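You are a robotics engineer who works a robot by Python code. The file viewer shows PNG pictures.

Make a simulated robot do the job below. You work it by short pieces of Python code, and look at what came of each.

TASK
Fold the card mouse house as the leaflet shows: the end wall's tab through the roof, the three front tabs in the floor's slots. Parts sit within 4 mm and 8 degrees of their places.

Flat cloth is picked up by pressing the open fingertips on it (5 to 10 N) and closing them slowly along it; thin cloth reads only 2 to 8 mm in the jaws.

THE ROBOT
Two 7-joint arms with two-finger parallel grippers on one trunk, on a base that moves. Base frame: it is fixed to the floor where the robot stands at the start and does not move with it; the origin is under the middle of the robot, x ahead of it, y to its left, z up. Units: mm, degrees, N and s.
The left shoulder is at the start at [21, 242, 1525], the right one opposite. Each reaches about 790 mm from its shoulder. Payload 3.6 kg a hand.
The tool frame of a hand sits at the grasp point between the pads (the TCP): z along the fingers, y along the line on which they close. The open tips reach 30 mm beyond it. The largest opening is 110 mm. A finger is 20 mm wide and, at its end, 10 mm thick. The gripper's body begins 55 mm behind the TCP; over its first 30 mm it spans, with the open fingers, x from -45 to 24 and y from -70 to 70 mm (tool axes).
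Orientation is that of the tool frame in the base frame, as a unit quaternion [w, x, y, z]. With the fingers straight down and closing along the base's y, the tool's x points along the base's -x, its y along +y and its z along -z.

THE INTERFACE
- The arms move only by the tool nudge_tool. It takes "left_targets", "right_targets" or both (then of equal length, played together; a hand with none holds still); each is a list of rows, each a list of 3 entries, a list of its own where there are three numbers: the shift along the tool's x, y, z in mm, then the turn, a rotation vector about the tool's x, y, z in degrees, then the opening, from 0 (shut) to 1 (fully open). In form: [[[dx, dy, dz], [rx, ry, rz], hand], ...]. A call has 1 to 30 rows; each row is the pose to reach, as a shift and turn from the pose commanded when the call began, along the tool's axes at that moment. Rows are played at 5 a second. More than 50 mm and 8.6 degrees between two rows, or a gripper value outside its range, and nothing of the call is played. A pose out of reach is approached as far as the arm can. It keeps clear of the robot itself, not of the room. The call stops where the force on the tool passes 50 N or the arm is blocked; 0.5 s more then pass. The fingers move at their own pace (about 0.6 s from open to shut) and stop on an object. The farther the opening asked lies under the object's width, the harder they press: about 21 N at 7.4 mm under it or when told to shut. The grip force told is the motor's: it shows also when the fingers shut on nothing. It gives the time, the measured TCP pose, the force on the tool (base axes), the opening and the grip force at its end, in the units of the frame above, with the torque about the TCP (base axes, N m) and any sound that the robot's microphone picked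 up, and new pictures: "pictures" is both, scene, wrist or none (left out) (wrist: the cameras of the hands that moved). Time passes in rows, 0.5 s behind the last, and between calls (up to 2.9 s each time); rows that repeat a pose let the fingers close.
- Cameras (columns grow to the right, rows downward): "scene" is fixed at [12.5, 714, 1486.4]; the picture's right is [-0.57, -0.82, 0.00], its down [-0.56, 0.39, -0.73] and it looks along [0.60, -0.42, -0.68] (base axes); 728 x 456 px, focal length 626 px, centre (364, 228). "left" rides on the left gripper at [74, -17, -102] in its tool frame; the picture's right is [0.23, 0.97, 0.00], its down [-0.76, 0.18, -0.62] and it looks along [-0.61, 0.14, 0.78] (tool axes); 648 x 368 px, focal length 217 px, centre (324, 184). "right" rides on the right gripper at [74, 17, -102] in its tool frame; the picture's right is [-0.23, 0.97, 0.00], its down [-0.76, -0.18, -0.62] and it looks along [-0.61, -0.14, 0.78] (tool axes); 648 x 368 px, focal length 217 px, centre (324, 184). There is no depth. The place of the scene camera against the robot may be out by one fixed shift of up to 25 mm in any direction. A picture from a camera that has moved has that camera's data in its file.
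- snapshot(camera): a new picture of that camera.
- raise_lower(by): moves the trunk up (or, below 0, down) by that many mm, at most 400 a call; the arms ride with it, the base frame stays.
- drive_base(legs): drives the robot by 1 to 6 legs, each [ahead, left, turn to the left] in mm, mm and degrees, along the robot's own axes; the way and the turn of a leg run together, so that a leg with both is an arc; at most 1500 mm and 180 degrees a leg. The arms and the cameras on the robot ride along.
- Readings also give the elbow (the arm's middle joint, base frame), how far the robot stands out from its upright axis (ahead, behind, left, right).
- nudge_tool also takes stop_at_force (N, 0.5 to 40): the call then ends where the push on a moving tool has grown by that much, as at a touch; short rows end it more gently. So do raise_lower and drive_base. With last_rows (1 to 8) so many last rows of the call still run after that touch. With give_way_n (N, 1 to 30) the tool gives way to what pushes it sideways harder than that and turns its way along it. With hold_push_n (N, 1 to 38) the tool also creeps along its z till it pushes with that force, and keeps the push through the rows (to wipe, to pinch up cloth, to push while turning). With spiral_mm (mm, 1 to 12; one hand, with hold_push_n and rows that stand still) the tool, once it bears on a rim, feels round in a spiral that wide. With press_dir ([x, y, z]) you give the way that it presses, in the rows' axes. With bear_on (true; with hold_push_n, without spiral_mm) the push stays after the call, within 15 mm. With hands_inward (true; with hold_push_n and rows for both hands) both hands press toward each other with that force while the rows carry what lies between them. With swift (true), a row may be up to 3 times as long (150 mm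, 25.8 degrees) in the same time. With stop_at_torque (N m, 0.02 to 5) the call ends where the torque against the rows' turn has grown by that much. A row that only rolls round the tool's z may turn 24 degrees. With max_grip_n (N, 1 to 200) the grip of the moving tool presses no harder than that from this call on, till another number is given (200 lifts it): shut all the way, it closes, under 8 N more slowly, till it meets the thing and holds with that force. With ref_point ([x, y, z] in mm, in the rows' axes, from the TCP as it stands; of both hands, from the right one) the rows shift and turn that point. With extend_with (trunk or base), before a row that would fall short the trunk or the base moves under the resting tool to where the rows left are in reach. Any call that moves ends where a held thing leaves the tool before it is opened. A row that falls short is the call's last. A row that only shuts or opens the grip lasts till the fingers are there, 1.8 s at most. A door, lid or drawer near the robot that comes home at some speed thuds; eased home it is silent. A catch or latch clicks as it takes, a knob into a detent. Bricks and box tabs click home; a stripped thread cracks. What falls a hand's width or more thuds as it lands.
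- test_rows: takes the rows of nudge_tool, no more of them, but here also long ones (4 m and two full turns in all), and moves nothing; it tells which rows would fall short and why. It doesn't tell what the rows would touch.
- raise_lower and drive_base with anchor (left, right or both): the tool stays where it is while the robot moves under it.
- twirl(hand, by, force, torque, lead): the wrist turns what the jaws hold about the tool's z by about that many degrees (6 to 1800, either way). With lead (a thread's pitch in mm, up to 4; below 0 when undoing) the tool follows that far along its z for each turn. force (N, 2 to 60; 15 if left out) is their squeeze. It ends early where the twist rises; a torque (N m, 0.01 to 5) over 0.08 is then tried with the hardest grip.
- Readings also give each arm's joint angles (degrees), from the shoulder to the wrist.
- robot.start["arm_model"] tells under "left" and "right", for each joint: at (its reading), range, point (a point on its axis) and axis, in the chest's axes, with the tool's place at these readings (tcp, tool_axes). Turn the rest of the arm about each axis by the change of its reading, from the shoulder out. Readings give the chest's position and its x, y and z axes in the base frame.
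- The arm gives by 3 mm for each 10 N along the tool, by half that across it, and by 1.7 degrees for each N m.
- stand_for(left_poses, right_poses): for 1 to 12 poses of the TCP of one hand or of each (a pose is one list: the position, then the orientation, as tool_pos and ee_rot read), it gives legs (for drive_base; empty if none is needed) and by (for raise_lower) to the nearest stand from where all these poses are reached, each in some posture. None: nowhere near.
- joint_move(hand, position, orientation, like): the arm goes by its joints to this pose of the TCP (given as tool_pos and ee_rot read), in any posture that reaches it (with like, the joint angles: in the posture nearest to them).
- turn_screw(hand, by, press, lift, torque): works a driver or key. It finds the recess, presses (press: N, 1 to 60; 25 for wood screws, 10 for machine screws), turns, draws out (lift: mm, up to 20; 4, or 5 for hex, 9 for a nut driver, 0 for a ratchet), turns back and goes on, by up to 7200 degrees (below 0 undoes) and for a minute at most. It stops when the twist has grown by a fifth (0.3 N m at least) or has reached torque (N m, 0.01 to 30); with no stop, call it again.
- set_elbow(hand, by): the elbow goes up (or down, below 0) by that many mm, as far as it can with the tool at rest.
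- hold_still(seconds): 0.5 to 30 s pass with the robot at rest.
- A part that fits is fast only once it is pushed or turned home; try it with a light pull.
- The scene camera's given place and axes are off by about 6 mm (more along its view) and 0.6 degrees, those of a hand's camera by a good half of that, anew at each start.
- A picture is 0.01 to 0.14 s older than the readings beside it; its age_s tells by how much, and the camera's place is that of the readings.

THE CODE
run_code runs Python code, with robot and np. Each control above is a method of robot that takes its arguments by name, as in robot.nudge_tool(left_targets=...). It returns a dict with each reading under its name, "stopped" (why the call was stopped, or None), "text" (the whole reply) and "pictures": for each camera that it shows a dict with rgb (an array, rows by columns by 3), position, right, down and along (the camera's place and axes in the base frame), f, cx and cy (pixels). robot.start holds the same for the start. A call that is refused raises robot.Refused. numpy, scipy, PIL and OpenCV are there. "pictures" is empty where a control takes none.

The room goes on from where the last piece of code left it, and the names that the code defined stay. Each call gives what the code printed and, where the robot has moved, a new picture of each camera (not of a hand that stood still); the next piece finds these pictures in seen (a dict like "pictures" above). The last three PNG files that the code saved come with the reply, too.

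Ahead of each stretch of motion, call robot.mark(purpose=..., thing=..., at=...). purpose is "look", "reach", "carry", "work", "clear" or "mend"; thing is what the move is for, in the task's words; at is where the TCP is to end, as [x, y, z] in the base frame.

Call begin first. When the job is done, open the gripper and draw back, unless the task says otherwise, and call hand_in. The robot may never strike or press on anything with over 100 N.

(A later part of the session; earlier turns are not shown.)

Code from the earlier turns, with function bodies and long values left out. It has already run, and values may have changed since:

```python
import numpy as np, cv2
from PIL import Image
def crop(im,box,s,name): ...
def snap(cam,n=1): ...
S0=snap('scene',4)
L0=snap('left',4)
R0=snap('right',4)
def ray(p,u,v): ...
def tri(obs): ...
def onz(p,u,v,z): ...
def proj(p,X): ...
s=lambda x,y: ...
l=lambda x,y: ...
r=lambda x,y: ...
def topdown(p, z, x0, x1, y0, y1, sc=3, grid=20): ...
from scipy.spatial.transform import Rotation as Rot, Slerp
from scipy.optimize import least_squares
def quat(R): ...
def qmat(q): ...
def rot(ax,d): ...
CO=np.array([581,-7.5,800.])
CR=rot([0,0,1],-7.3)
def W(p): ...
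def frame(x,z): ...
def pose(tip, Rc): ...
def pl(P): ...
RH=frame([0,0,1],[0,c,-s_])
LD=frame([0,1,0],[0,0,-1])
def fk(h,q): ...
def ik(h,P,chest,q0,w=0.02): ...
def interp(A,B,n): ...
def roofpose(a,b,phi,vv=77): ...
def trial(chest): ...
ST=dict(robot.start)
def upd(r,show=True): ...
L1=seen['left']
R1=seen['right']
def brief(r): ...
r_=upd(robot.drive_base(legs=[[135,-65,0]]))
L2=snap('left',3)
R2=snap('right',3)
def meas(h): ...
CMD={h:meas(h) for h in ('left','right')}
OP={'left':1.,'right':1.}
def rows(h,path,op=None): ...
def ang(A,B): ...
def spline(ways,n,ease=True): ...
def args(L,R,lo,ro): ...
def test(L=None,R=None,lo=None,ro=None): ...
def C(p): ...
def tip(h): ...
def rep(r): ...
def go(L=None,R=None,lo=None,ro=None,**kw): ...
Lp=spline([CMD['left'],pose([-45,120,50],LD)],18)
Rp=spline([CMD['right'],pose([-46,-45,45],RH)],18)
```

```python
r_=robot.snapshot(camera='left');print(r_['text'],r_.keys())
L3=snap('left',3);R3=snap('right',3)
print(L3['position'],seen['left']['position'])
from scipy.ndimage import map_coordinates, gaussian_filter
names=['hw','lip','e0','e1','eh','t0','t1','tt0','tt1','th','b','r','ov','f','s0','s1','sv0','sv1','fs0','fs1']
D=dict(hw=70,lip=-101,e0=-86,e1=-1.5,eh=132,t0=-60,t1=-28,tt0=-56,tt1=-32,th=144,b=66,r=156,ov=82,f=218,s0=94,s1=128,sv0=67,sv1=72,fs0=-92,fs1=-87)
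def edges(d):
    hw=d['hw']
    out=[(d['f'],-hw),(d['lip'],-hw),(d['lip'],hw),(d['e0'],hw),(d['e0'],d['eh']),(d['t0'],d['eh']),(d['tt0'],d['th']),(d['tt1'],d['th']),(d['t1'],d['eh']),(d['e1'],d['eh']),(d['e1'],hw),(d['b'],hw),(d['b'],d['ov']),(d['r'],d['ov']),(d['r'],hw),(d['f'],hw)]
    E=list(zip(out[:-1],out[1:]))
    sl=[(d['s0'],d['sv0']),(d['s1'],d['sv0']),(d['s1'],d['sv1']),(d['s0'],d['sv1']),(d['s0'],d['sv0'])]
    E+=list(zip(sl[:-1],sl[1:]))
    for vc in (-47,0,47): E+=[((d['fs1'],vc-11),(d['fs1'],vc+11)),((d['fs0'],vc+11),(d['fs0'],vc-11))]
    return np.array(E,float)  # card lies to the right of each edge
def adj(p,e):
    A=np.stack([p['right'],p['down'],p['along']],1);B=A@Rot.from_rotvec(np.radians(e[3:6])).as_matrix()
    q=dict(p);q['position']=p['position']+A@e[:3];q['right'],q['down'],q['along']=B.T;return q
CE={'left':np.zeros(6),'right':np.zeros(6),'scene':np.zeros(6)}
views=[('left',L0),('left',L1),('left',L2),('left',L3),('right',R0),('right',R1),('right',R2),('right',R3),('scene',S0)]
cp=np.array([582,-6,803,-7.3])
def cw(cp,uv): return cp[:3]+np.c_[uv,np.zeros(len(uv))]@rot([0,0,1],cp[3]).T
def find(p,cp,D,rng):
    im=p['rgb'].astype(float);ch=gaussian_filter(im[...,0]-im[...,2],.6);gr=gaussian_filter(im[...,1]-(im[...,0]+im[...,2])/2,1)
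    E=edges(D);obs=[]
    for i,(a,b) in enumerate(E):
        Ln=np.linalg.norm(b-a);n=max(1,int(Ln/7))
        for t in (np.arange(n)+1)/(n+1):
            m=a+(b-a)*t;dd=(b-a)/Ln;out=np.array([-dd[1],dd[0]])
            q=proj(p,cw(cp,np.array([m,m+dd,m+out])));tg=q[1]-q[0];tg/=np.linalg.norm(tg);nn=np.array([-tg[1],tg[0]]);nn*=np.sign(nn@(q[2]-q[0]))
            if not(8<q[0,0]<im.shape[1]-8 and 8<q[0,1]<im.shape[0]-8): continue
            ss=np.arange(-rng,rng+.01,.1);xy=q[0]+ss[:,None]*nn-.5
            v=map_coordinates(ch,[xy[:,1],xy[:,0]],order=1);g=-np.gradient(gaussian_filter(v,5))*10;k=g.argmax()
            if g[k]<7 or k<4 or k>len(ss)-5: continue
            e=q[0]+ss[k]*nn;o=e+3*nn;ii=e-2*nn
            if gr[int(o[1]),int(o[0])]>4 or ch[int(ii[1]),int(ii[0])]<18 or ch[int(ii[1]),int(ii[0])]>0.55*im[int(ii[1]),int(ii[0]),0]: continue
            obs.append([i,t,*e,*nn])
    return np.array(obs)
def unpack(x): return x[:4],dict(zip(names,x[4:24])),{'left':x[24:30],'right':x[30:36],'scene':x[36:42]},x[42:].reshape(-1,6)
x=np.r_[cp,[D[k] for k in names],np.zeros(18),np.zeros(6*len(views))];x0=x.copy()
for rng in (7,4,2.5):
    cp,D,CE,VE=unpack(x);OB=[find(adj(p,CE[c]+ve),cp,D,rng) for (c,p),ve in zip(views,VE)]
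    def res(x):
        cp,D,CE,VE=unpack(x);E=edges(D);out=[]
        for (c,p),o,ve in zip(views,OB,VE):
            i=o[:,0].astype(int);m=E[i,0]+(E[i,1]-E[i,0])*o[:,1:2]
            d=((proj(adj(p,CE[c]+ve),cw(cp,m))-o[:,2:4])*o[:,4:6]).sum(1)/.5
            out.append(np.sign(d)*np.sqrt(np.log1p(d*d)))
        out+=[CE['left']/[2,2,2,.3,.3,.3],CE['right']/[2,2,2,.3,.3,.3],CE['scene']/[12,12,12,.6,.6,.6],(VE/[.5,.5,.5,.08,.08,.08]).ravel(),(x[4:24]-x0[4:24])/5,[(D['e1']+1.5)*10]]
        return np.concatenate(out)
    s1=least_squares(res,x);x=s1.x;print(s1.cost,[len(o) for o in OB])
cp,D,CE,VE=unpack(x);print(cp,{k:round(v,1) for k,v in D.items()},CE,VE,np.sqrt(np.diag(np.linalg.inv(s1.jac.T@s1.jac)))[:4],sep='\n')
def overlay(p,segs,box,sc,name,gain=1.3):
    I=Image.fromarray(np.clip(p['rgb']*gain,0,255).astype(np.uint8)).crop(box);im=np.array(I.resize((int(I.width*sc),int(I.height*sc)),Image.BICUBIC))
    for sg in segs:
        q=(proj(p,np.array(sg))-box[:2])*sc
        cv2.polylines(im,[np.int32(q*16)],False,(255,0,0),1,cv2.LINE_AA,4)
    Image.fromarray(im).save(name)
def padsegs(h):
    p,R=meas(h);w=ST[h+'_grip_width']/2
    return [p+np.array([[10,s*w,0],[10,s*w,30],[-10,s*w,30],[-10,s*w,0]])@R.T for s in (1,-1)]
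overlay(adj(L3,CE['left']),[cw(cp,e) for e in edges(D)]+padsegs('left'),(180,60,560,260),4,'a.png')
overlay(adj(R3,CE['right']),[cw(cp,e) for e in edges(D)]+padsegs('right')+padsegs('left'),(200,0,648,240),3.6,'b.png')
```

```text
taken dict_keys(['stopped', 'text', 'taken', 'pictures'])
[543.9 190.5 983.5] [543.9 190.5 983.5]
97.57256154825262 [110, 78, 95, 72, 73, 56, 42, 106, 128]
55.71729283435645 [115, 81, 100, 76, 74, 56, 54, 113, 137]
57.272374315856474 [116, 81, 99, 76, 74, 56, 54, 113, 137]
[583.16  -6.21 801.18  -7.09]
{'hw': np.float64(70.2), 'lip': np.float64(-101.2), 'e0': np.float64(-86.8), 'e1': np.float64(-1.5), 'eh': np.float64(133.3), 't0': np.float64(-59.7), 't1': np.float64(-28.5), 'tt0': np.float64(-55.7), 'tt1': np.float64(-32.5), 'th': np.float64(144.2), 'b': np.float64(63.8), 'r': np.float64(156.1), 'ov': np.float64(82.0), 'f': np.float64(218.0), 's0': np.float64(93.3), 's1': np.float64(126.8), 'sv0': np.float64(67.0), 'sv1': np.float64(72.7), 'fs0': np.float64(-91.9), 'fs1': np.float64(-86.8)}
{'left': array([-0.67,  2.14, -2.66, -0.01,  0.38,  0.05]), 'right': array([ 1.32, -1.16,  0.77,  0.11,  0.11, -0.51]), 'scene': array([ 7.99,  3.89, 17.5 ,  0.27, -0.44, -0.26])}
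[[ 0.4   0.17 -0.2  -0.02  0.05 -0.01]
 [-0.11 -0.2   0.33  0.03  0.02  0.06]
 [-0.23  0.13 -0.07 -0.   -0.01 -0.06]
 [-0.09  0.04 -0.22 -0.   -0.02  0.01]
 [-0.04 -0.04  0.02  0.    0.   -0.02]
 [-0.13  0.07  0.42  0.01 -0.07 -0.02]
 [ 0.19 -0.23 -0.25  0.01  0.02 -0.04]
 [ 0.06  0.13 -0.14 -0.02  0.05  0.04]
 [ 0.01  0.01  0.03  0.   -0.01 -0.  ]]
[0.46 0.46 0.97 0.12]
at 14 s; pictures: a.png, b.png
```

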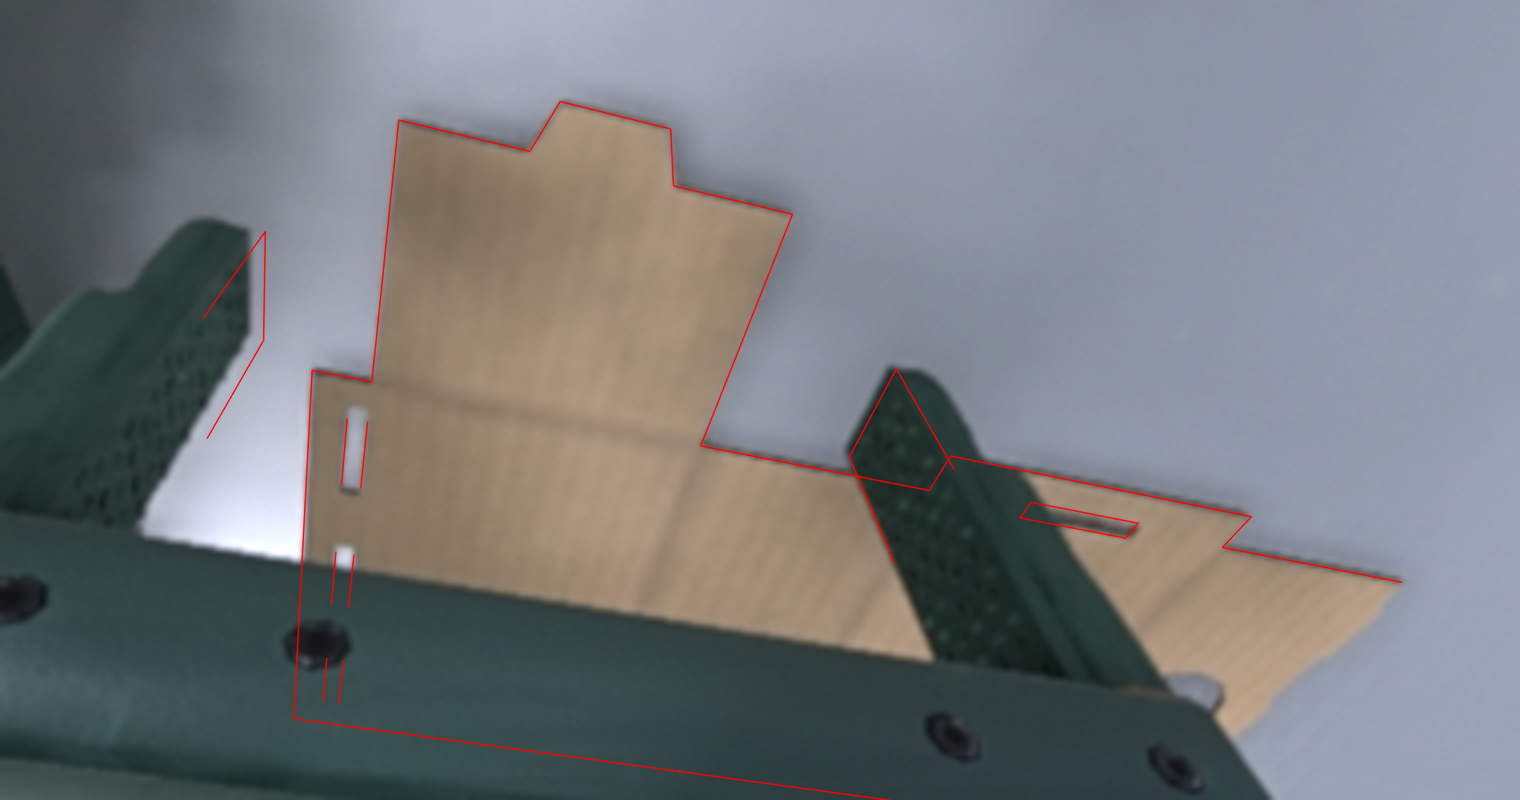

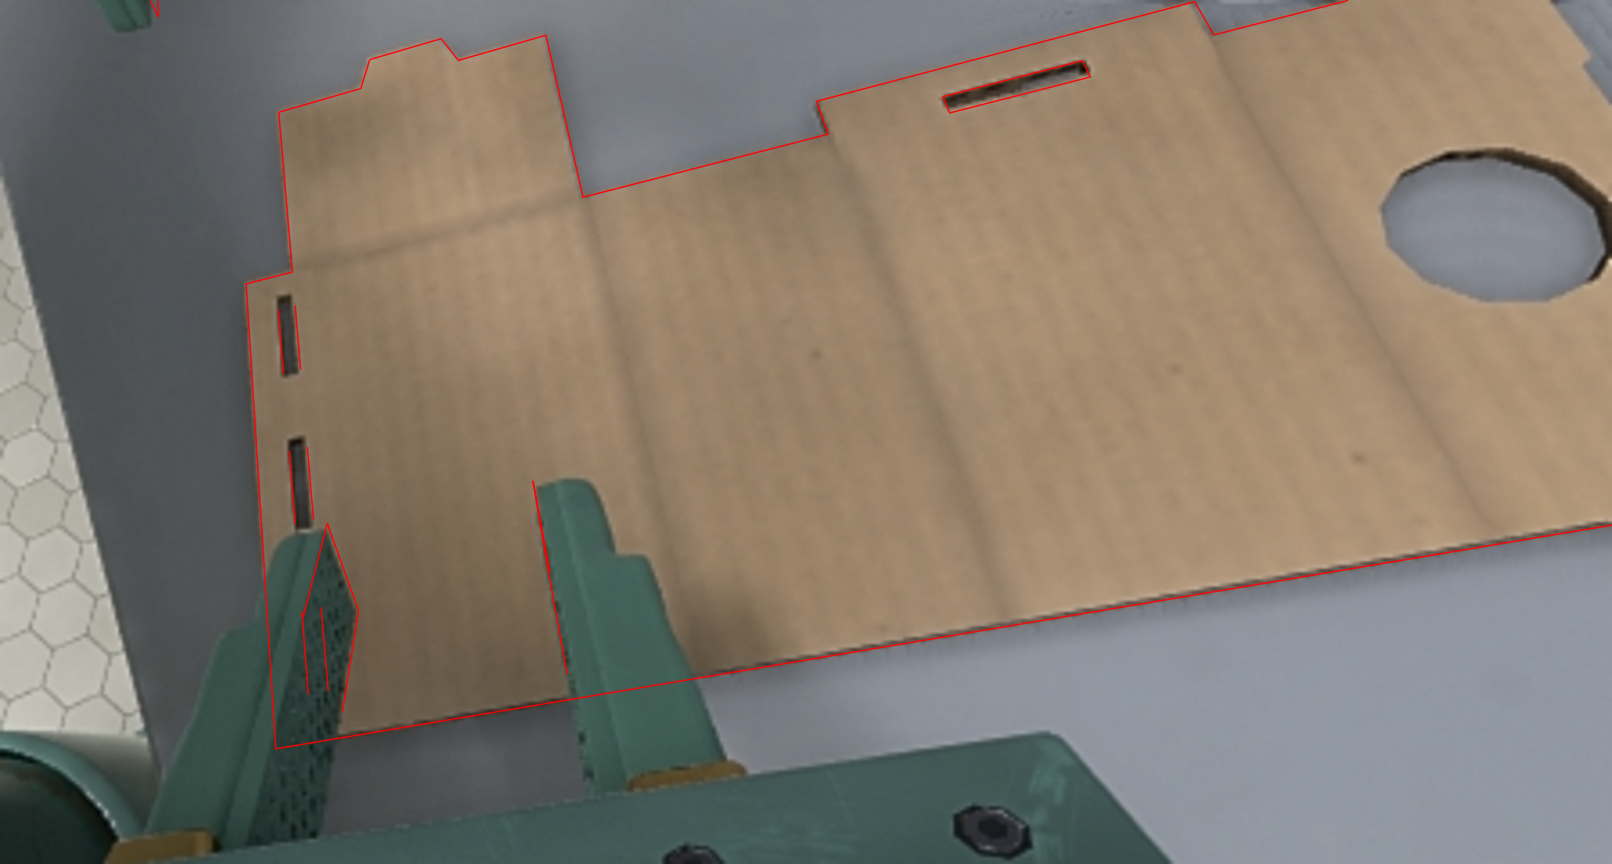

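```python
def toolpose_of(h,p):
    # tool pose from the given camera data
    A=np.stack([p['right'],p['down'],p['along']],1);R=A@CAMT[h][1].T;return p['position']-R@CAMT[h][0],R
CAMT={}
for h,p in (('left',L3),('right',R3)):
    t,R=meas(h);CAMT[h]=(R.T@(p['position']-t),R.T@np.stack([p['right'],p['down'],p['along']],1))
print(CAMT)
FO={'left':(L3,np.array([(249,230),(249,334),(891,367),(846,448)])/4+[180,60]),'right':(R3,np.array([(605,394),(631,446),(1016,310),(1016,376)])/2.5)}
res0=res
def res2(y):
    x=y[:-3];a,b,c=y[-3:];cp,D,CE,VE=unpack(x);out=[res0(x),(y[-3:]-[9.6,55,30])/[.5,.5,.7]]
    for h,(p,o) in FO.items():
        t,R=meas(h);out.append(((proj(adj(p,CE[h]),t+np.array([[a,-b,c],[-a,-b,c],[a,b,c],[-a,b,c]])@R.T)-o)/.4).ravel())
    return np.concatenate(out)
s2=least_squares(res2,np.r_[x,9.6,55,30]);print(s2.cost,s2.x[-3:],s2.fun[-16:])
cp,D,CE,VE=unpack(s2.x[:-3]);print(cp,{k:float(round(v,1)) for k,v in D.items()},CE,VE,sep='\n')
CO=np.array([cp[0],cp[1],800.]);CR=rot([0,0,1],cp[3])
CMD={h:meas(h) for h in ('left','right')}
robot.mark(purpose='reach',thing='floor and end wall',at=[float(a) for a in pose([-46,-29,11],RH)[0]])
go(spline([CMD['left'],pose([-44,122,8],LD)],5),spline([CMD['right'],pose([-46,-29,18],RH)],5),1,.33)
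robot.mark(purpose='work',thing='floor (hold it down)',at=[float(a) for a in pose([-46,-29,11],RH)[0]])
go(R=interp(CMD['right'],pose([-46,-29,6],RH),12),stop_at_force=5);
```

```text
{'left': (array([  73.62,  -18.8 , -102.1 ]), array([[ 0.23, -0.76, -0.61],
       [ 0.97,  0.18,  0.14],
       [ 0.  , -0.62,  0.78]])), 'right': (array([ 72.53,  16.8 , -99.49]), array([[-0.23, -0.76, -0.61],
       [ 0.97, -0.18, -0.14],
       [ 0.  , -0.62,  0.78]]))}
73.28176361688986 [ 9.36 55.55 29.69] [ 1.09  0.13  1.06 -0.91 -0.69  0.05  0.21  1.46 -1.61  0.43  0.94  1.02  0.42 -0.41 -0.09 -1.52]
[583.34  -6.19 801.49  -7.27]
{'hw': 70.3, 'lip': -101.5, 'e0': -86.9, 'e1': -1.5, 'eh': 133.6, 't0': -59.8, 't1': -28.6, 'tt0': -55.7, 'tt1': -32.5, 'th': 144.5, 'b': 64.0, 'r': 156.0, 'ov': 82.1, 'f': 217.9, 's0': 93.3, 's1': 126.9, 'sv0': 67.1, 'sv1': 72.8, 'fs0': -92.2, 'fs1': -87.0}
{'left': array([ 1.39,  3.06, -2.51,  0.01,  0.16,  0.18]), 'right': array([ 1.31, -1.73, -0.69,  0.06,  0.01, -0.39]), 'scene': array([ 4.56,  3.17, 15.88,  0.26, -0.31, -0.14])}
[[ 0.33  0.25 -0.27 -0.03  0.04 -0.03]
 [-0.29 -0.15  0.32  0.02  0.    0.06]
 [-0.79  0.11 -0.15  0.01 -0.06 -0.09]
 [-0.76 -0.57 -0.92  0.05 -0.07  0.01]
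 [ 0.08  0.05  0.03 -0.01  0.02 -0.  ]
 [-0.05  0.16  0.47  0.01 -0.08 -0.01]
 [ 0.16 -0.04  0.01  0.01 -0.01 -0.02]
 [ 0.23  0.31  0.14 -0.05  0.09  0.09]
 [ 0.01  0.01  0.03  0.   -0.01 -0.  ]]
>> left joints allow a turn about the tool's z of: [160.0, -180.0]
>> right joints allow a turn about the tool's z of: [30.0, -310.0]
left tip [-46.86 123.66   6.9 ] F [ 0.15 -0.38  0.4 ] M [0.02 0.03 0.01] w 110.0 0.0 err [-2.78  1.66 -1.1 ] 0.3 
    q [  42.   36.  -58.  101.   85. -112.   -8.] elb [ 362.  338. 1038.]
right tip [-45.8  -29.22  16.42] F [-0.04  0.3   0.5 ] M [-0.    0.01  0.  ] w 38.1 0.0 err [ 0.19 -0.17 -1.51] 0.2 
    q [ 27.  25. -54.  94.  84. -52. 144.] elb [ 310. -414.  977.]
STOPPED stopped in row 9 (right hand): the force on the tool changed by as much as was asked; the commanded pose now lies on the row's line, as far along as the tool got
>> right joints allow a turn about the tool's z of: [30.0, -310.0]
>> stopped in row 9 (right hand): the force on the tool changed by as much as was asked; the commanded pose now lies on the row's line, as far along as the tool got
left tip [-47.07 123.73   7.  ] F [-0.34  0.26 -0.5 ] M [-0.01 -0.03  0.02] w 110.0 0.0 err [-2.99  1.74 -1.  ] 0.3 
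    q [  42.   36.  -58.  101.   85. -112.   -8.] elb [ 362.  338. 1038.]
right tip [-46.84 -27.92  11.69] F [-0.35  0.36  2.2 ] M [ 0.03  0.   -0.01] w 38.1 0.0 err [0. 0. 0.] 0.0 
    q [ 27.  24. -54.  93.  85. -52. 142.] elb [ 311. -413.  974.]
at 18 s; pictures: scene, right, left
```

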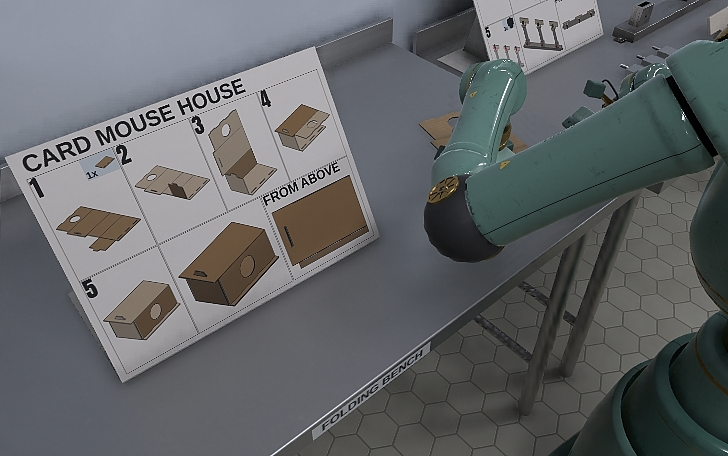

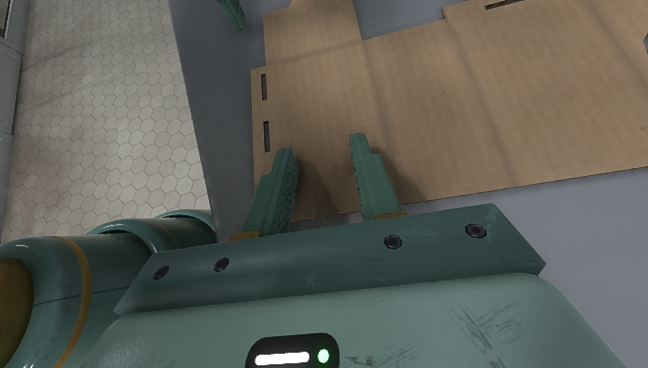

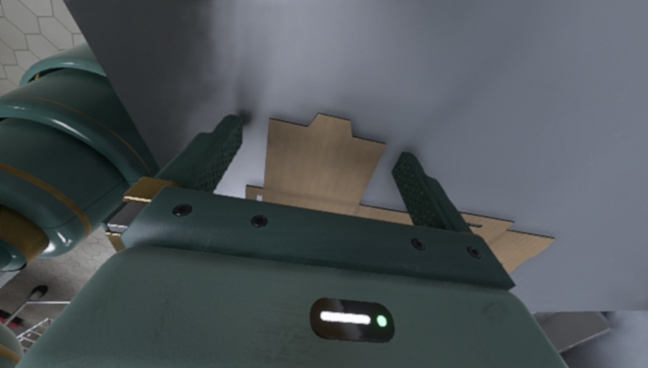

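```python
CAMT['left']=(np.array([73.6,-17.1,-101.9]),CAMT['left'][1]);CAMT['right']=(np.array([73.6,17.1,-101.9]),CAMT['right'][1])
for h,sg in (('left',1),('right',-1)):
    A=np.array([[sg*.2267,-.762,-.6066],[.974,sg*.1773,sg*.1412],[0,-.6229,.7823]]);U,_,V=np.linalg.svd(A);CAMT[h]=(CAMT[h][0],U@V)
L4=snap('left',3);R4=snap('right',3)
for h,ps in (('left',(L0,L1,L2,L3,L4)),('right',(R0,R1,R2,R3,R4))):
    for p in ps:
        t,R=toolpose_of(h,p);print(h,t,C(t+30*R[:,2]))
print(Lp[-1][0],Rp[-1][0])
views+= [('left',L4),('right',R4)]
x=np.r_[s2.x[:-3],np.zeros(12)]
cp,D,CE,VE=unpack(x);OB=[find(adj(p,CE[c]+ve),cp,D,3) for (c,p),ve in zip(views,VE)]
def res2(y):
    x=y[:-3];a,b,c=y[-3:];cp,D,CE,VE=unpack(x);out=[res0(x),(y[-3:]-[9.6,55,30])/[.5,.5,.7]]
    for h,(p,o) in FO.items():
        t,R=toolpose_of(h,p);out.append(((proj(adj(p,CE[h]),t+np.array([[a,-b,c],[-a,-b,c],[a,b,c],[-a,b,c]])@R.T)-o)/.4).ravel())
    return np.concatenate(out)
s2=least_squares(res2,np.r_[x,9.6,55,30]);print(s2.cost,s2.x[-3:],s2.fun[-16:])
cp,D,CE,VE=unpack(s2.x[:-3]);print(cp,{k:float(round(v,1)) for k,v in D.items()},CE,VE,sep='\n')
overlay(adj(L4,CE['left']),[cw(cp,e) for e in edges(D)],(180,60,560,260),4,'a.png')
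crop(R2['rgb'],(480,0,648,120),8,'b.png')
```

```text
left [ 399.19  190.47 1092.1 ] [-207.57  171.78  262.1 ]
left [399.04 191.82 983.42] [-207.86  173.02  153.42]
left [533.78 127.12 982.48] [-66.08 125.94 152.48]
left [551.54 115.34 881.58] [-46.99 116.52  51.58]
left [553.23 122.39 836.79] [-46.18 123.76   6.79]
right [ 369.69 -179.15 1010.52] [-190.03 -198.62  180.52]
right [ 369.49 -179.13  901.66] [-190.22 -198.62   71.66]
right [ 504.54 -243.63  900.25] [ -48.09 -245.49   70.25]
right [525.75 -71.04 861.01] [-48.94 -47.09  43.74]
right [530.77 -51.79 826.91] [-46.38 -27.25   9.79]
[551.61 117.25 880.  ] [526.53 -70.67 862.21]
75.50827431077386 [ 9.4  55.8  29.12] [ 0.    0.08 -0.06 -0.63 -0.42 -0.1   0.37  1.39 -0.95 -0.31  1.21  0.3  -0.23  0.18 -0.92 -1.24]
[583.18  -6.27 801.59  -7.19]
{'hw': 70.2, 'lip': -101.4, 'e0': -86.9, 'e1': -1.5, 'eh': 133.4, 't0': -59.8, 't1': -28.7, 'tt0': -55.8, 'tt1': -32.7, 'th': 144.4, 'b': 63.7, 'r': 156.3, 'ov': 82.1, 'f': 218.0, 's0': 93.1, 's1': 126.9, 'sv0': 67.1, 'sv1': 72.5, 'fs0': -91.9, 'fs1': -87.1}
{'left': array([-1.04,  3.2 , -3.51,  0.01,  0.41,  0.19]), 'right': array([ 0.73, -1.42,  0.25,  0.11,  0.14, -0.43]), 'scene': array([ 7.32,  4.07, 16.02,  0.3 , -0.43, -0.2 ])}
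[[ 0.48  0.15 -0.27 -0.01  0.06 -0.02]
 [ 0.1  -0.31  0.27  0.04  0.03  0.05]
 [-0.19 -0.08 -0.04  0.01 -0.   -0.06]
 [ 0.12 -0.46 -0.1   0.05 -0.01 -0.03]
 [ 0.09  0.04  0.04 -0.01  0.01 -0.01]
 [ 0.01  0.2   0.43 -0.   -0.07 -0.03]
 [ 0.47 -0.11 -0.18  0.02  0.01 -0.03]
 [ 0.25  0.32 -0.27 -0.02  0.07  0.05]
 [ 0.01  0.01  0.03  0.01 -0.01 -0.  ]
 [-0.44  0.35 -0.07 -0.05 -0.04  0.03]
 [ 0.15  0.43 -0.27 -0.04  0.05  0.03]]
at 18 s; pictures: a.png, b.png
```

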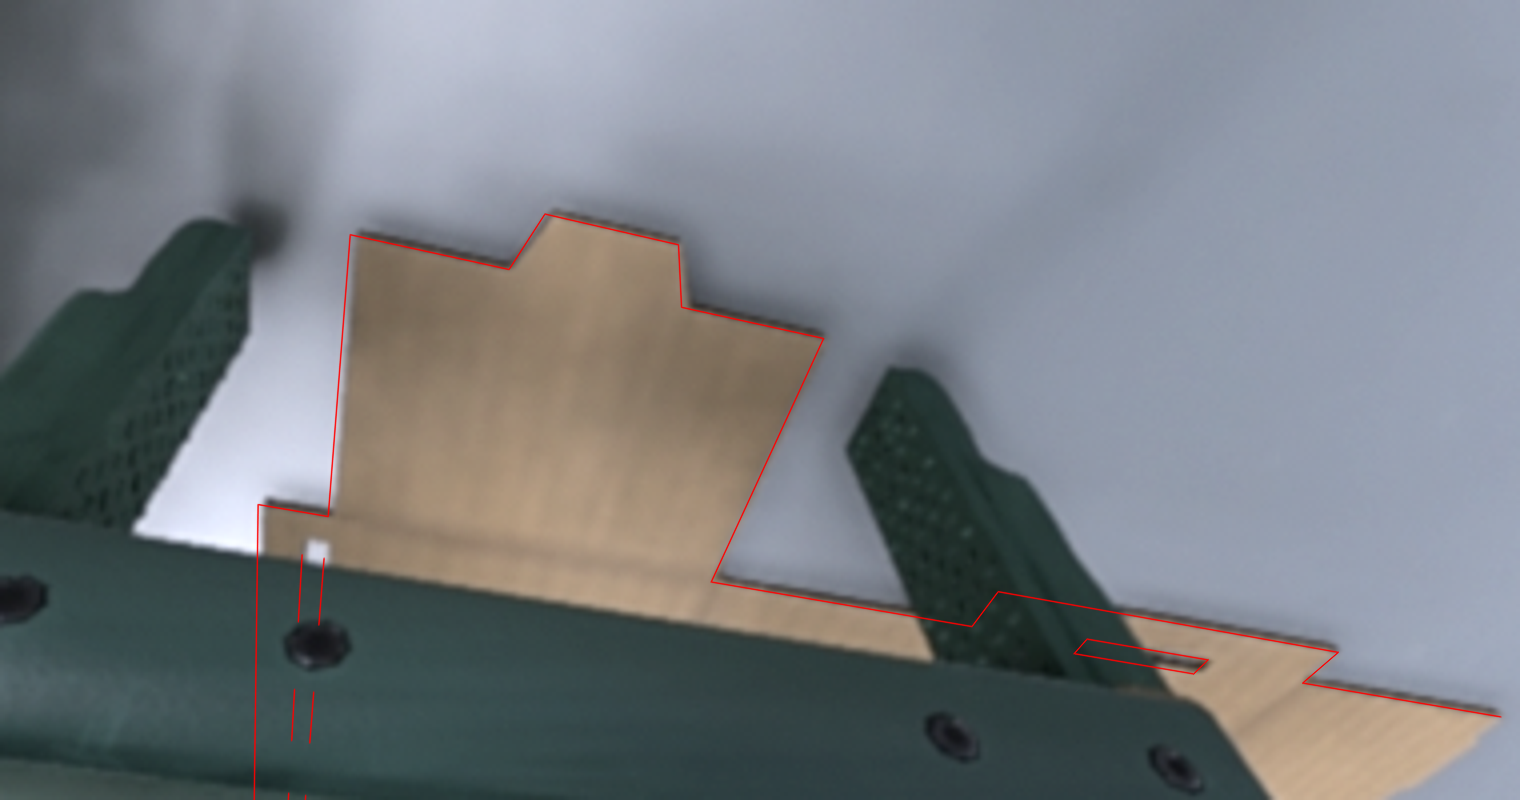

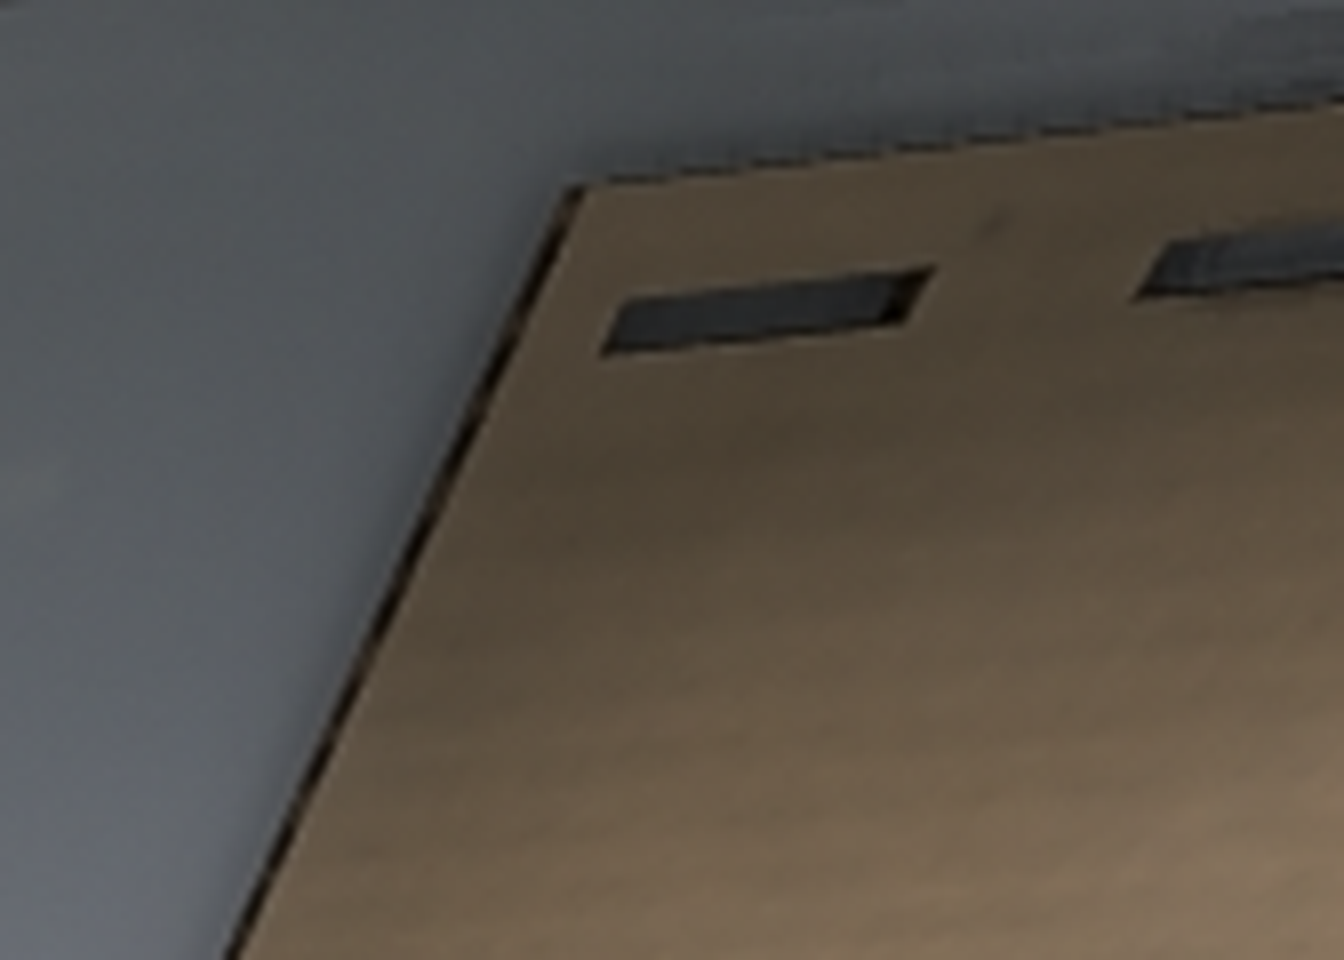

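```python
CO=np.array([cp[0],cp[1],800.]);CR=rot([0,0,1],cp[3])
CMD['left']=(CMD['left'][0]+[-1.9,1.7,-1.0],CR@LD)
CMD['right']=(CMD['right'][0]+[.3,0,-1.0],CR@RH)
def sh(P,d): return (P[0]+CR@np.array(d,float),P[1])
def mk(p,t,P): robot.mark(purpose=p,thing=t,at=[float(a) for a in P[0]])
mk('work','floor (hold it down)',sh(CMD['right'],[0,.6,-3]))
go(R=interp(CMD['right'],sh(CMD['right'],[0,.6,-3]),2))
mk('reach','end wall',pose([-44,122,0],LD))
go(L=[pose([-44,122,z],LD) for z in (4,2.2,1.4,.8,.3,-.2,-.7,-1.2,-1.7,-2.2,-2.7,-3.2)],lo=.87,stop_at_force=3);
```

```text
>> right joints allow a turn about the tool's z of: [30.0, -310.0]
left tip [-46.74 123.9    7.2 ] F [-0.59 -0.88 -0.7 ] M [-0.01 -0.02  0.01] w 110.0 0.1 err [-0.99  0.28  0.2 ] 0.1 
    q [  42.   36.  -58.  101.   85. -112.   -8.] elb [ 362.  338. 1038.]
right tip [-46.32 -27.48  11.63] F [ 0.25 -0.37  5.4 ] M [0.12 0.03 0.04] w 38.1 0.0 err [ 0.07 -0.39  3.9 ] 0.4 
    q [ 27.  24. -54.  93.  85. -52. 141.] elb [ 312. -413.  976.]
STOPPED stopped in row 11 (left hand): the force on the tool changed by as much as was asked; the commanded pose now lies on the row's line, as far along as the tool got
>> left joints allow a turn about the tool's z of: [160.0, -180.0]
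>> stopped in row 11 (left hand): the force on the tool changed by as much as was asked; the commanded pose now lies on the row's line, as far along as the tool got
left tip [-43.38 122.    -0.3 ] F [ 0.41 -0.05  1.7 ] M [-0.02 -0.05  0.01] w 96.1 0.0 err [0. 0. 0.] 0.0 
    q [  41.   35.  -59.  100.   84. -111.   -9.] elb [ 361.  335. 1035.]
right tip [-46.27 -27.51  11.7 ] F [ 0.4  -0.76  2.4 ] M [ 0.06 -0.   -0.02] w 38.1 0.0 err [ 0.19 -0.48  3.9 ] 0.5 
    q [ 26.  24. -54.  93.  86. -52. 141.] elb [ 312. -413.  976.]
at 21 s; pictures: scene, left
```

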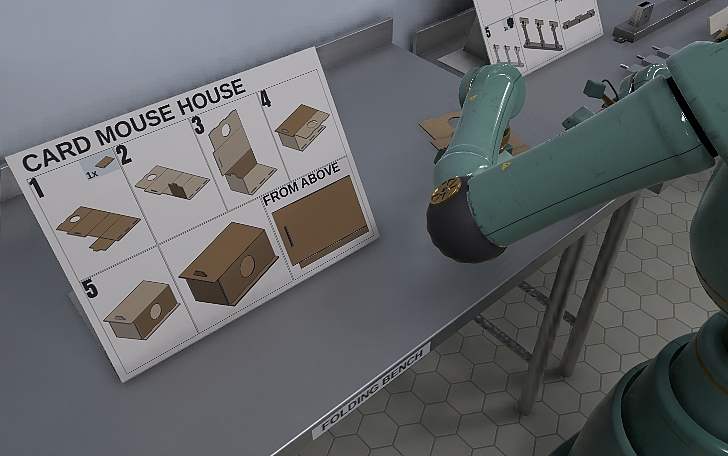

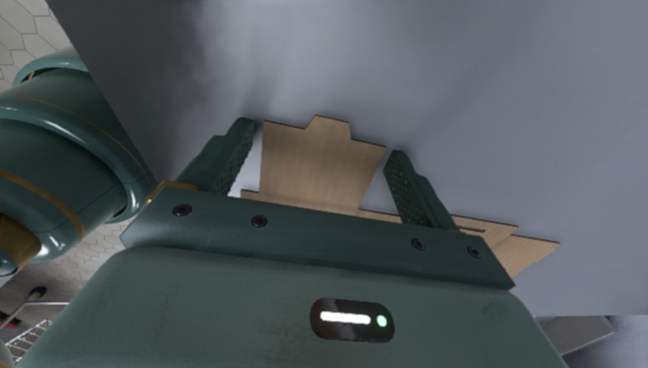

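```python
mk('work','floor (hold it down)',meas('right'))
pd=[float(a) for a in CMD['right'][1].T@[0,0,-1]]
go(R=[CMD['right']]*4,hold_push_n=14,bear_on=True,press_dir=pd)
L5=snap('left',2)
def fit_tool(h,p,cp,rng=3):
    o=find(adj(p,CE[h]),cp,D,rng);E=edges(D);i=o[:,0].astype(int);m=cw(cp,E[i,0]+(E[i,1]-E[i,0])*o[:,1:2])
    f=lambda d:((proj(adj(p,CE[h]),m-d)-o[:,2:4])*o[:,4:6]).sum(1)
    s=least_squares(f,np.zeros(3),loss='cauchy',f_scale=.5);t,R=toolpose_of(h,p);return C(t+s.x+30*R[:,2]),s.x,len(o)
print(fit_tool('left',seen['left'],cp),fit_tool('left',L5,cp),fit_tool('left',L4,cp))
crop(L5['rgb'],(180,60,460,240),5,'a.png')
```

```text
>> right joints allow a turn about the tool's z of: [30.0, -310.0]
left tip [-43.78 121.95  -0.3 ] F [0.27 0.24 1.  ] M [-0.03 -0.06 -0.01] w 96.1 0.0 err [-0.4  -0.05  0.  ] 0.0 
    q [  41.   35.  -59.  100.   84. -111.   -9.] elb [ 361.  335. 1035.]
right tip [-44.54 -27.62  10.19] F [ 0.12 -0.19 14.9 ] M [0.25 0.1  0.02] w 37.9 0.0 err [ 1.74 -0.78  2.1 ] 1.2 
    q [ 26.  24. -53.  92.  86. -51. 140.] elb [ 311. -412.  977.]
(array([-44.75, 122.65,   0.38]), array([-1.19,  0.25,  0.57]), 60) (array([-45.1 , 122.65,   0.5 ]), array([-1.15,  0.25,  0.62]), 63) (array([-46.85, 123.83,   7.87]), array([-1.01,  0.02,  1.07]), 59)
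at 22 s; pictures: scene, a.png
```

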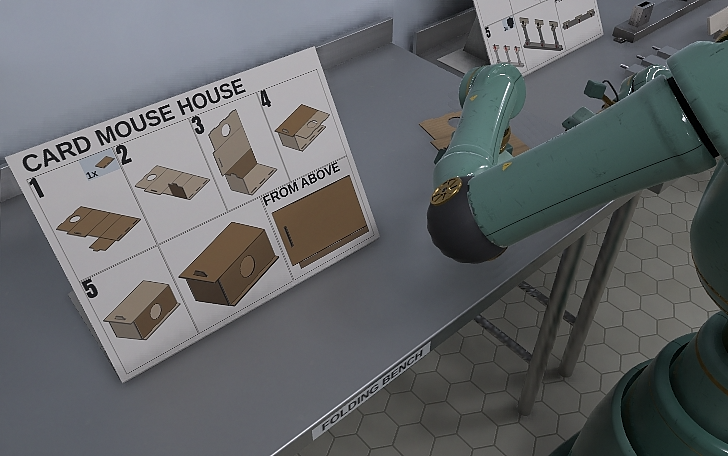

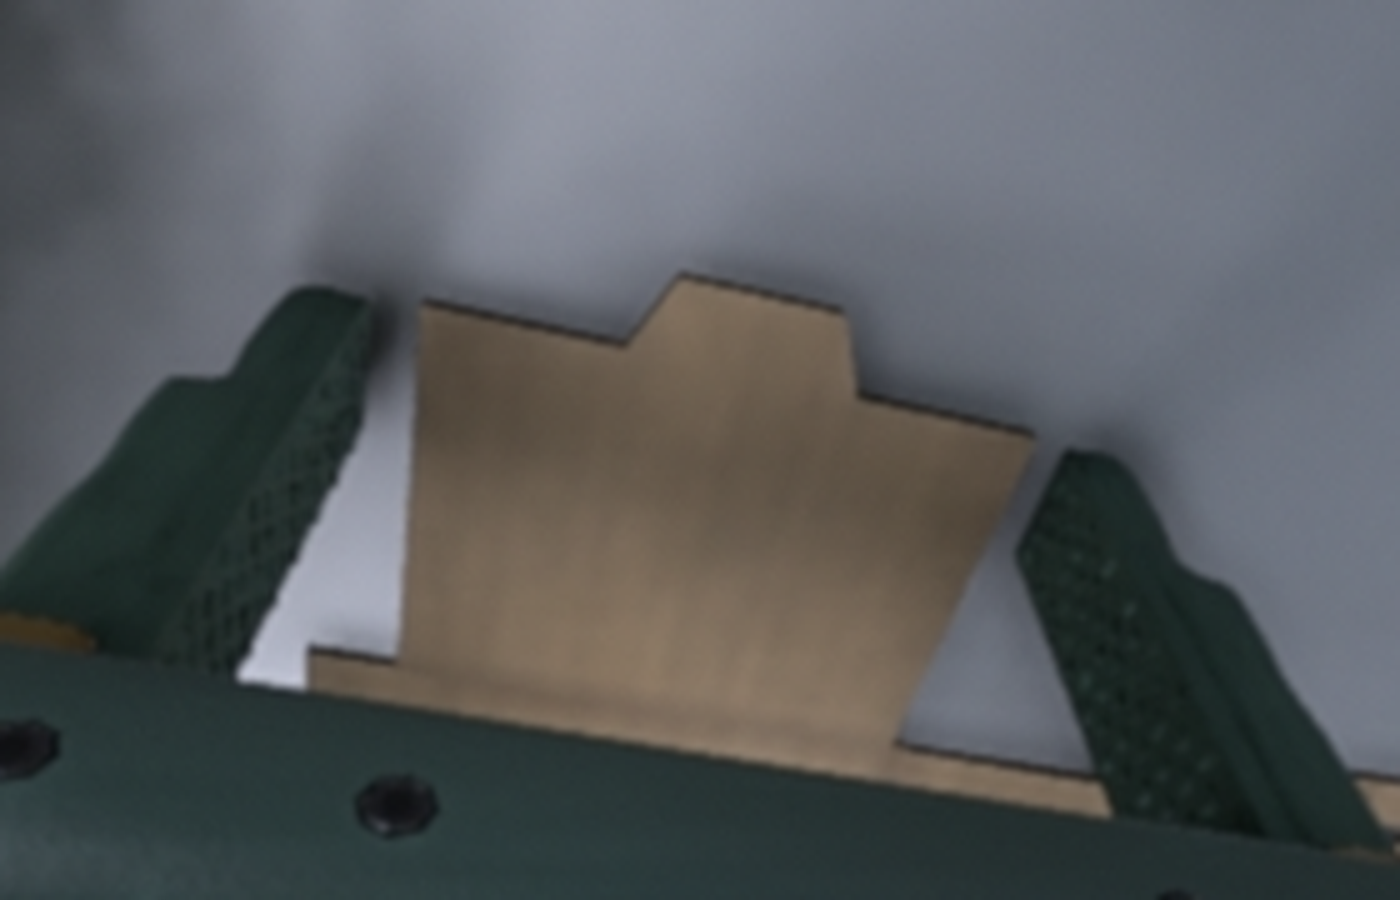

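```python
CMD['left']=pose([-44.2,122.4,0],LD)
mk('reach','end wall',pose([-44.2,130.5,0],LD))
go(L=[pose([-44.2,v,0],LD) for v in (127,130.5,130.5,130.5,130.5)],lo=[.87,.87,.68,.68,.68],max_grip_n=4.5)
p=snap('left',2);print(fit_tool('left',p,cp));crop(p['rgb'],(180,60,460,240),5,'a.png')
```

```text
>> left joints allow a turn about the tool's z of: [160.0, -180.0]
left tip [-45.8  129.86  -0.2 ] F [ 1.6  -0.71  0.5 ] M [ 0.03 -0.06  0.  ] w 84.7 5.8 err [-1.68 -0.65 -0.2 ] 0.3 
    q [  41.   36.  -58.  100.   84. -110.  -10.] elb [ 358.  339. 1038.]
right tip [-44.65 -27.59  10.26] F [ 0.17  1.03 13.9 ] M [0.28 0.07 0.02] w 37.9 0.1 err [ 1.64 -0.8   2.1 ] 1.4 
    q [ 26.  24. -53.  92.  86. -51. 140.] elb [ 311. -412.  977.]
(array([-44.61, 130.76,   1.12]), array([-0.37,  0.2 ,  0.93]), 45)
at 24 s; pictures: scene, left, a.png
```

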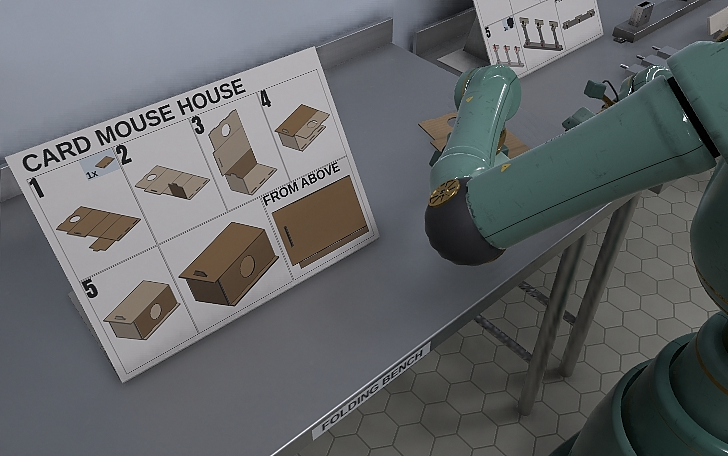

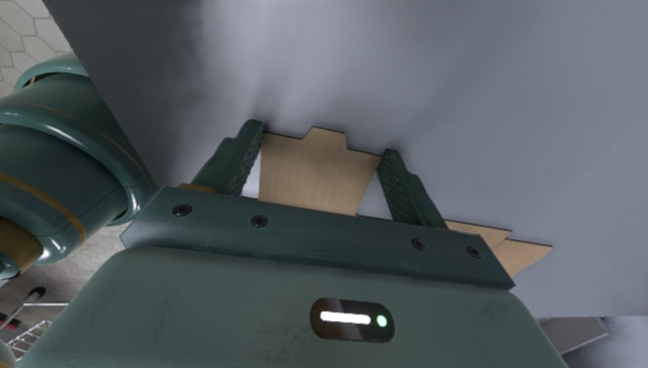

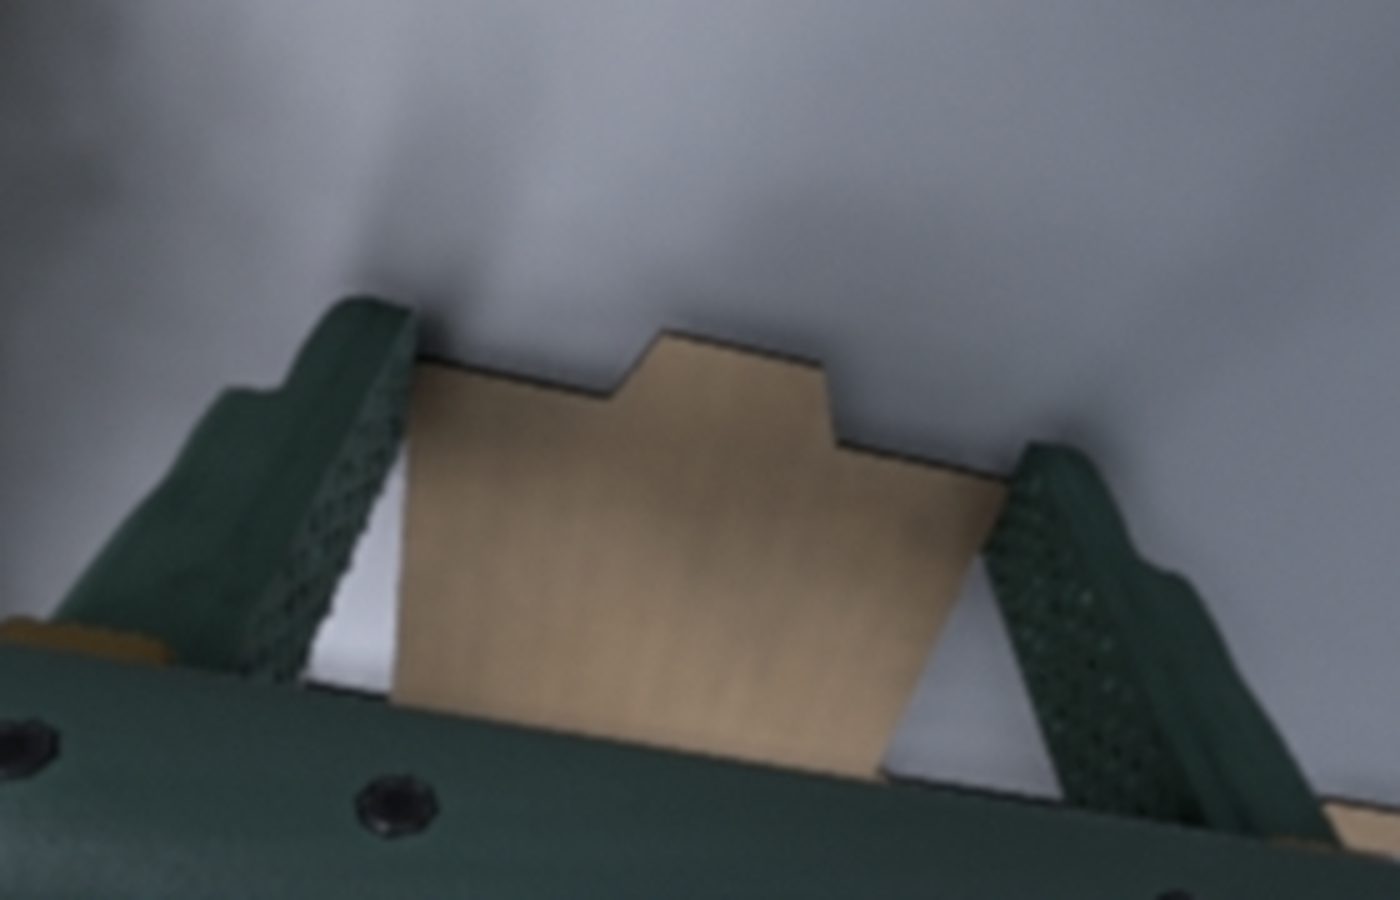

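```python
def ew(th,dr=None):
    if dr is None: dr=np.interp(th,[0,30,45,60,75,90],[0,1.5,3,6,9,10])
    r=63.5-dr;t=np.radians(th)
    return pose([-44.2,69+r*np.cos(t)-2,r*np.sin(t)],LD)
mk('work','end wall',ew(50))
go(L=[ew(t) for t in (2,6,12,19,26,33,40,46,50)]);
```

```text
STOPPED stopped in row 9 (left hand): the held thing left the tool; the commanded pose is now the measured one
>> left joints allow a turn about the tool's z of: [170.0, -170.0]
>> stopped in row 9 (left hand): the held thing left the tool; the commanded pose is now the measured one
left tip [-43.47 105.61  44.7 ] F [0.46 0.36 0.6 ] M [-0.01  0.04 -0.02] w 77.7 0.0 err [0. 0. 0.] 0.0 
    q [  47.   35.  -60.  105.   92. -119.    1.] elb [ 377.  336. 1052.]
right tip [-44.03 -27.72  10.16] F [ 0.06 -1.3  15.2 ] M [0.3  0.05 0.03] w 38.0 0.0 err [ 2.26 -0.92  2.  ] 1.4 
    q [ 26.  24. -53.  92.  86. -51. 139.] elb [ 311. -412.  977.]
at 27 s; pictures: scene, left
```

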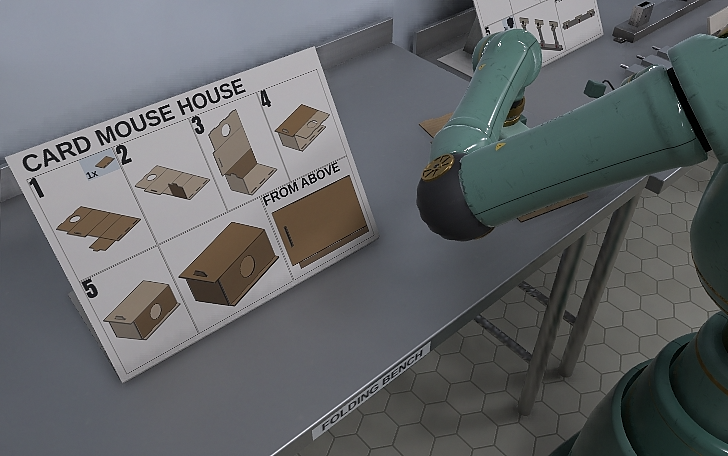

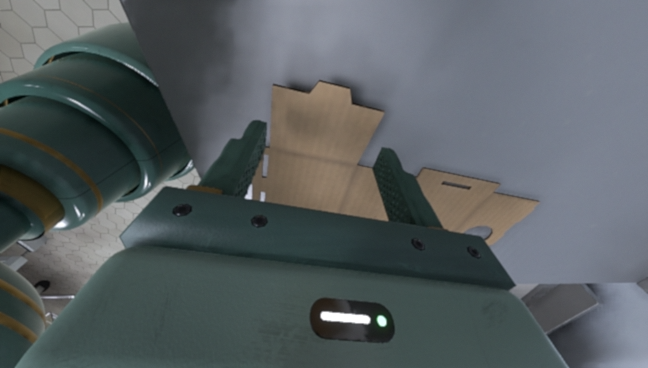

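```python
TH=2.2;HV=69.0;HB=65.0;HR=155.0;ZT=1.6
def panel_T(s):
    # s: dx,dy,dyaw,e,a,b,c ; panel coords (u,v,n), n=0 at the inside face; hinges at mid thickness
    hz=-TH/2
    def hinge(p,ax,d):
        R=rot(ax,d);p=np.array(p,float);return R,p-R@p
    def mul(A,B): return A[0]@B[0],A[0]@B[1]+A[1]
    F=(CR@rot([0,0,1],s[2]),W([s[0],s[1],ZT]))
    T={'floor':F,'end':mul(F,hinge([0,HV,hz],[1,0,0],s[3])),'back':mul(F,hinge([0,0,hz],[0,-1,0],s[4]))}
    T['roof']=mul(T['back'],hinge([HB,0,hz],[0,-1,0],s[5]));T['front']=mul(T['roof'],hinge([HR,0,hz],[0,-1,0],s[6]));return T
def outlines():
    d=D;hw=70.1
    O=[('floor',[(0,-hw),(d['lip'],-hw),(d['lip'],hw),(d['e0'],hw)]),
       ('end',[(d['e0'],HV),(d['e0'],d['eh']),(d['t0'],d['eh']),(d['tt0'],d['th']),(d['tt1'],d['th']),(d['t1'],d['eh']),(d['e1'],d['eh']),(d['e1'],HV)]),
       ('back',[(0,hw),(d['b'],hw)]),('back',[(HB,-hw),(0,-hw)]),
       ('roof',[(d['b'],hw),(d['b'],d['ov']),(d['r'],d['ov']),(d['r'],hw)]),('roof',[(HR,-hw),(HB,-hw)]),
       ('roof',[(d['s0'],d['sv0']),(d['s1'],d['sv0']),(d['s1'],d['sv1']),(d['s0'],d['sv1']),(d['s0'],d['sv0'])]),
       ('front',[(d['r'],hw),(d['f'],hw),(d['f'],-hw),(HR,-hw)])]
    for vc in (-47,0,47): O.append(('floor',[(d['fs1'],vc-13.5),(d['fs1'],vc+13.5),(d['fs0'],vc+13.5),(d['fs0'],vc-13.5),(d['fs1'],vc-13.5)]))
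    return O
def PP(s,nm,pts):
    R,t=panel_T(s)[nm];pts=np.atleast_2d(np.array(pts,float))
    if pts.shape[1]==2: pts=np.c_[pts,np.zeros(len(pts))]
    return pts@R.T+t
def segs(s,p):
    T=panel_T(s);out=[]
    for nm,pl_ in outlines():
        R,t=T[nm];vis=(p['position']-PP(s,nm,pl_)[0])@R[:,2]>0
        out.append(PP(s,nm,np.c_[np.array(pl_),np.full(len(pl_),0 if vis else -TH)]))
    return out
def look(n=2): return {c:adj(snap(c,n),CE[c]) for c in ('left','right','scene')}
V=look()
SS=np.array([0,0,0,8,0,0,0.])
overlay(V['left'],segs(SS,V['left']),(220,50,560,250),4.5,'a.png')
overlay(V['right'],segs(SS,V['right']),(200,0,648,240),3.6,'b.png')
```

```text
at 27 s; pictures: a.png, b.png
```

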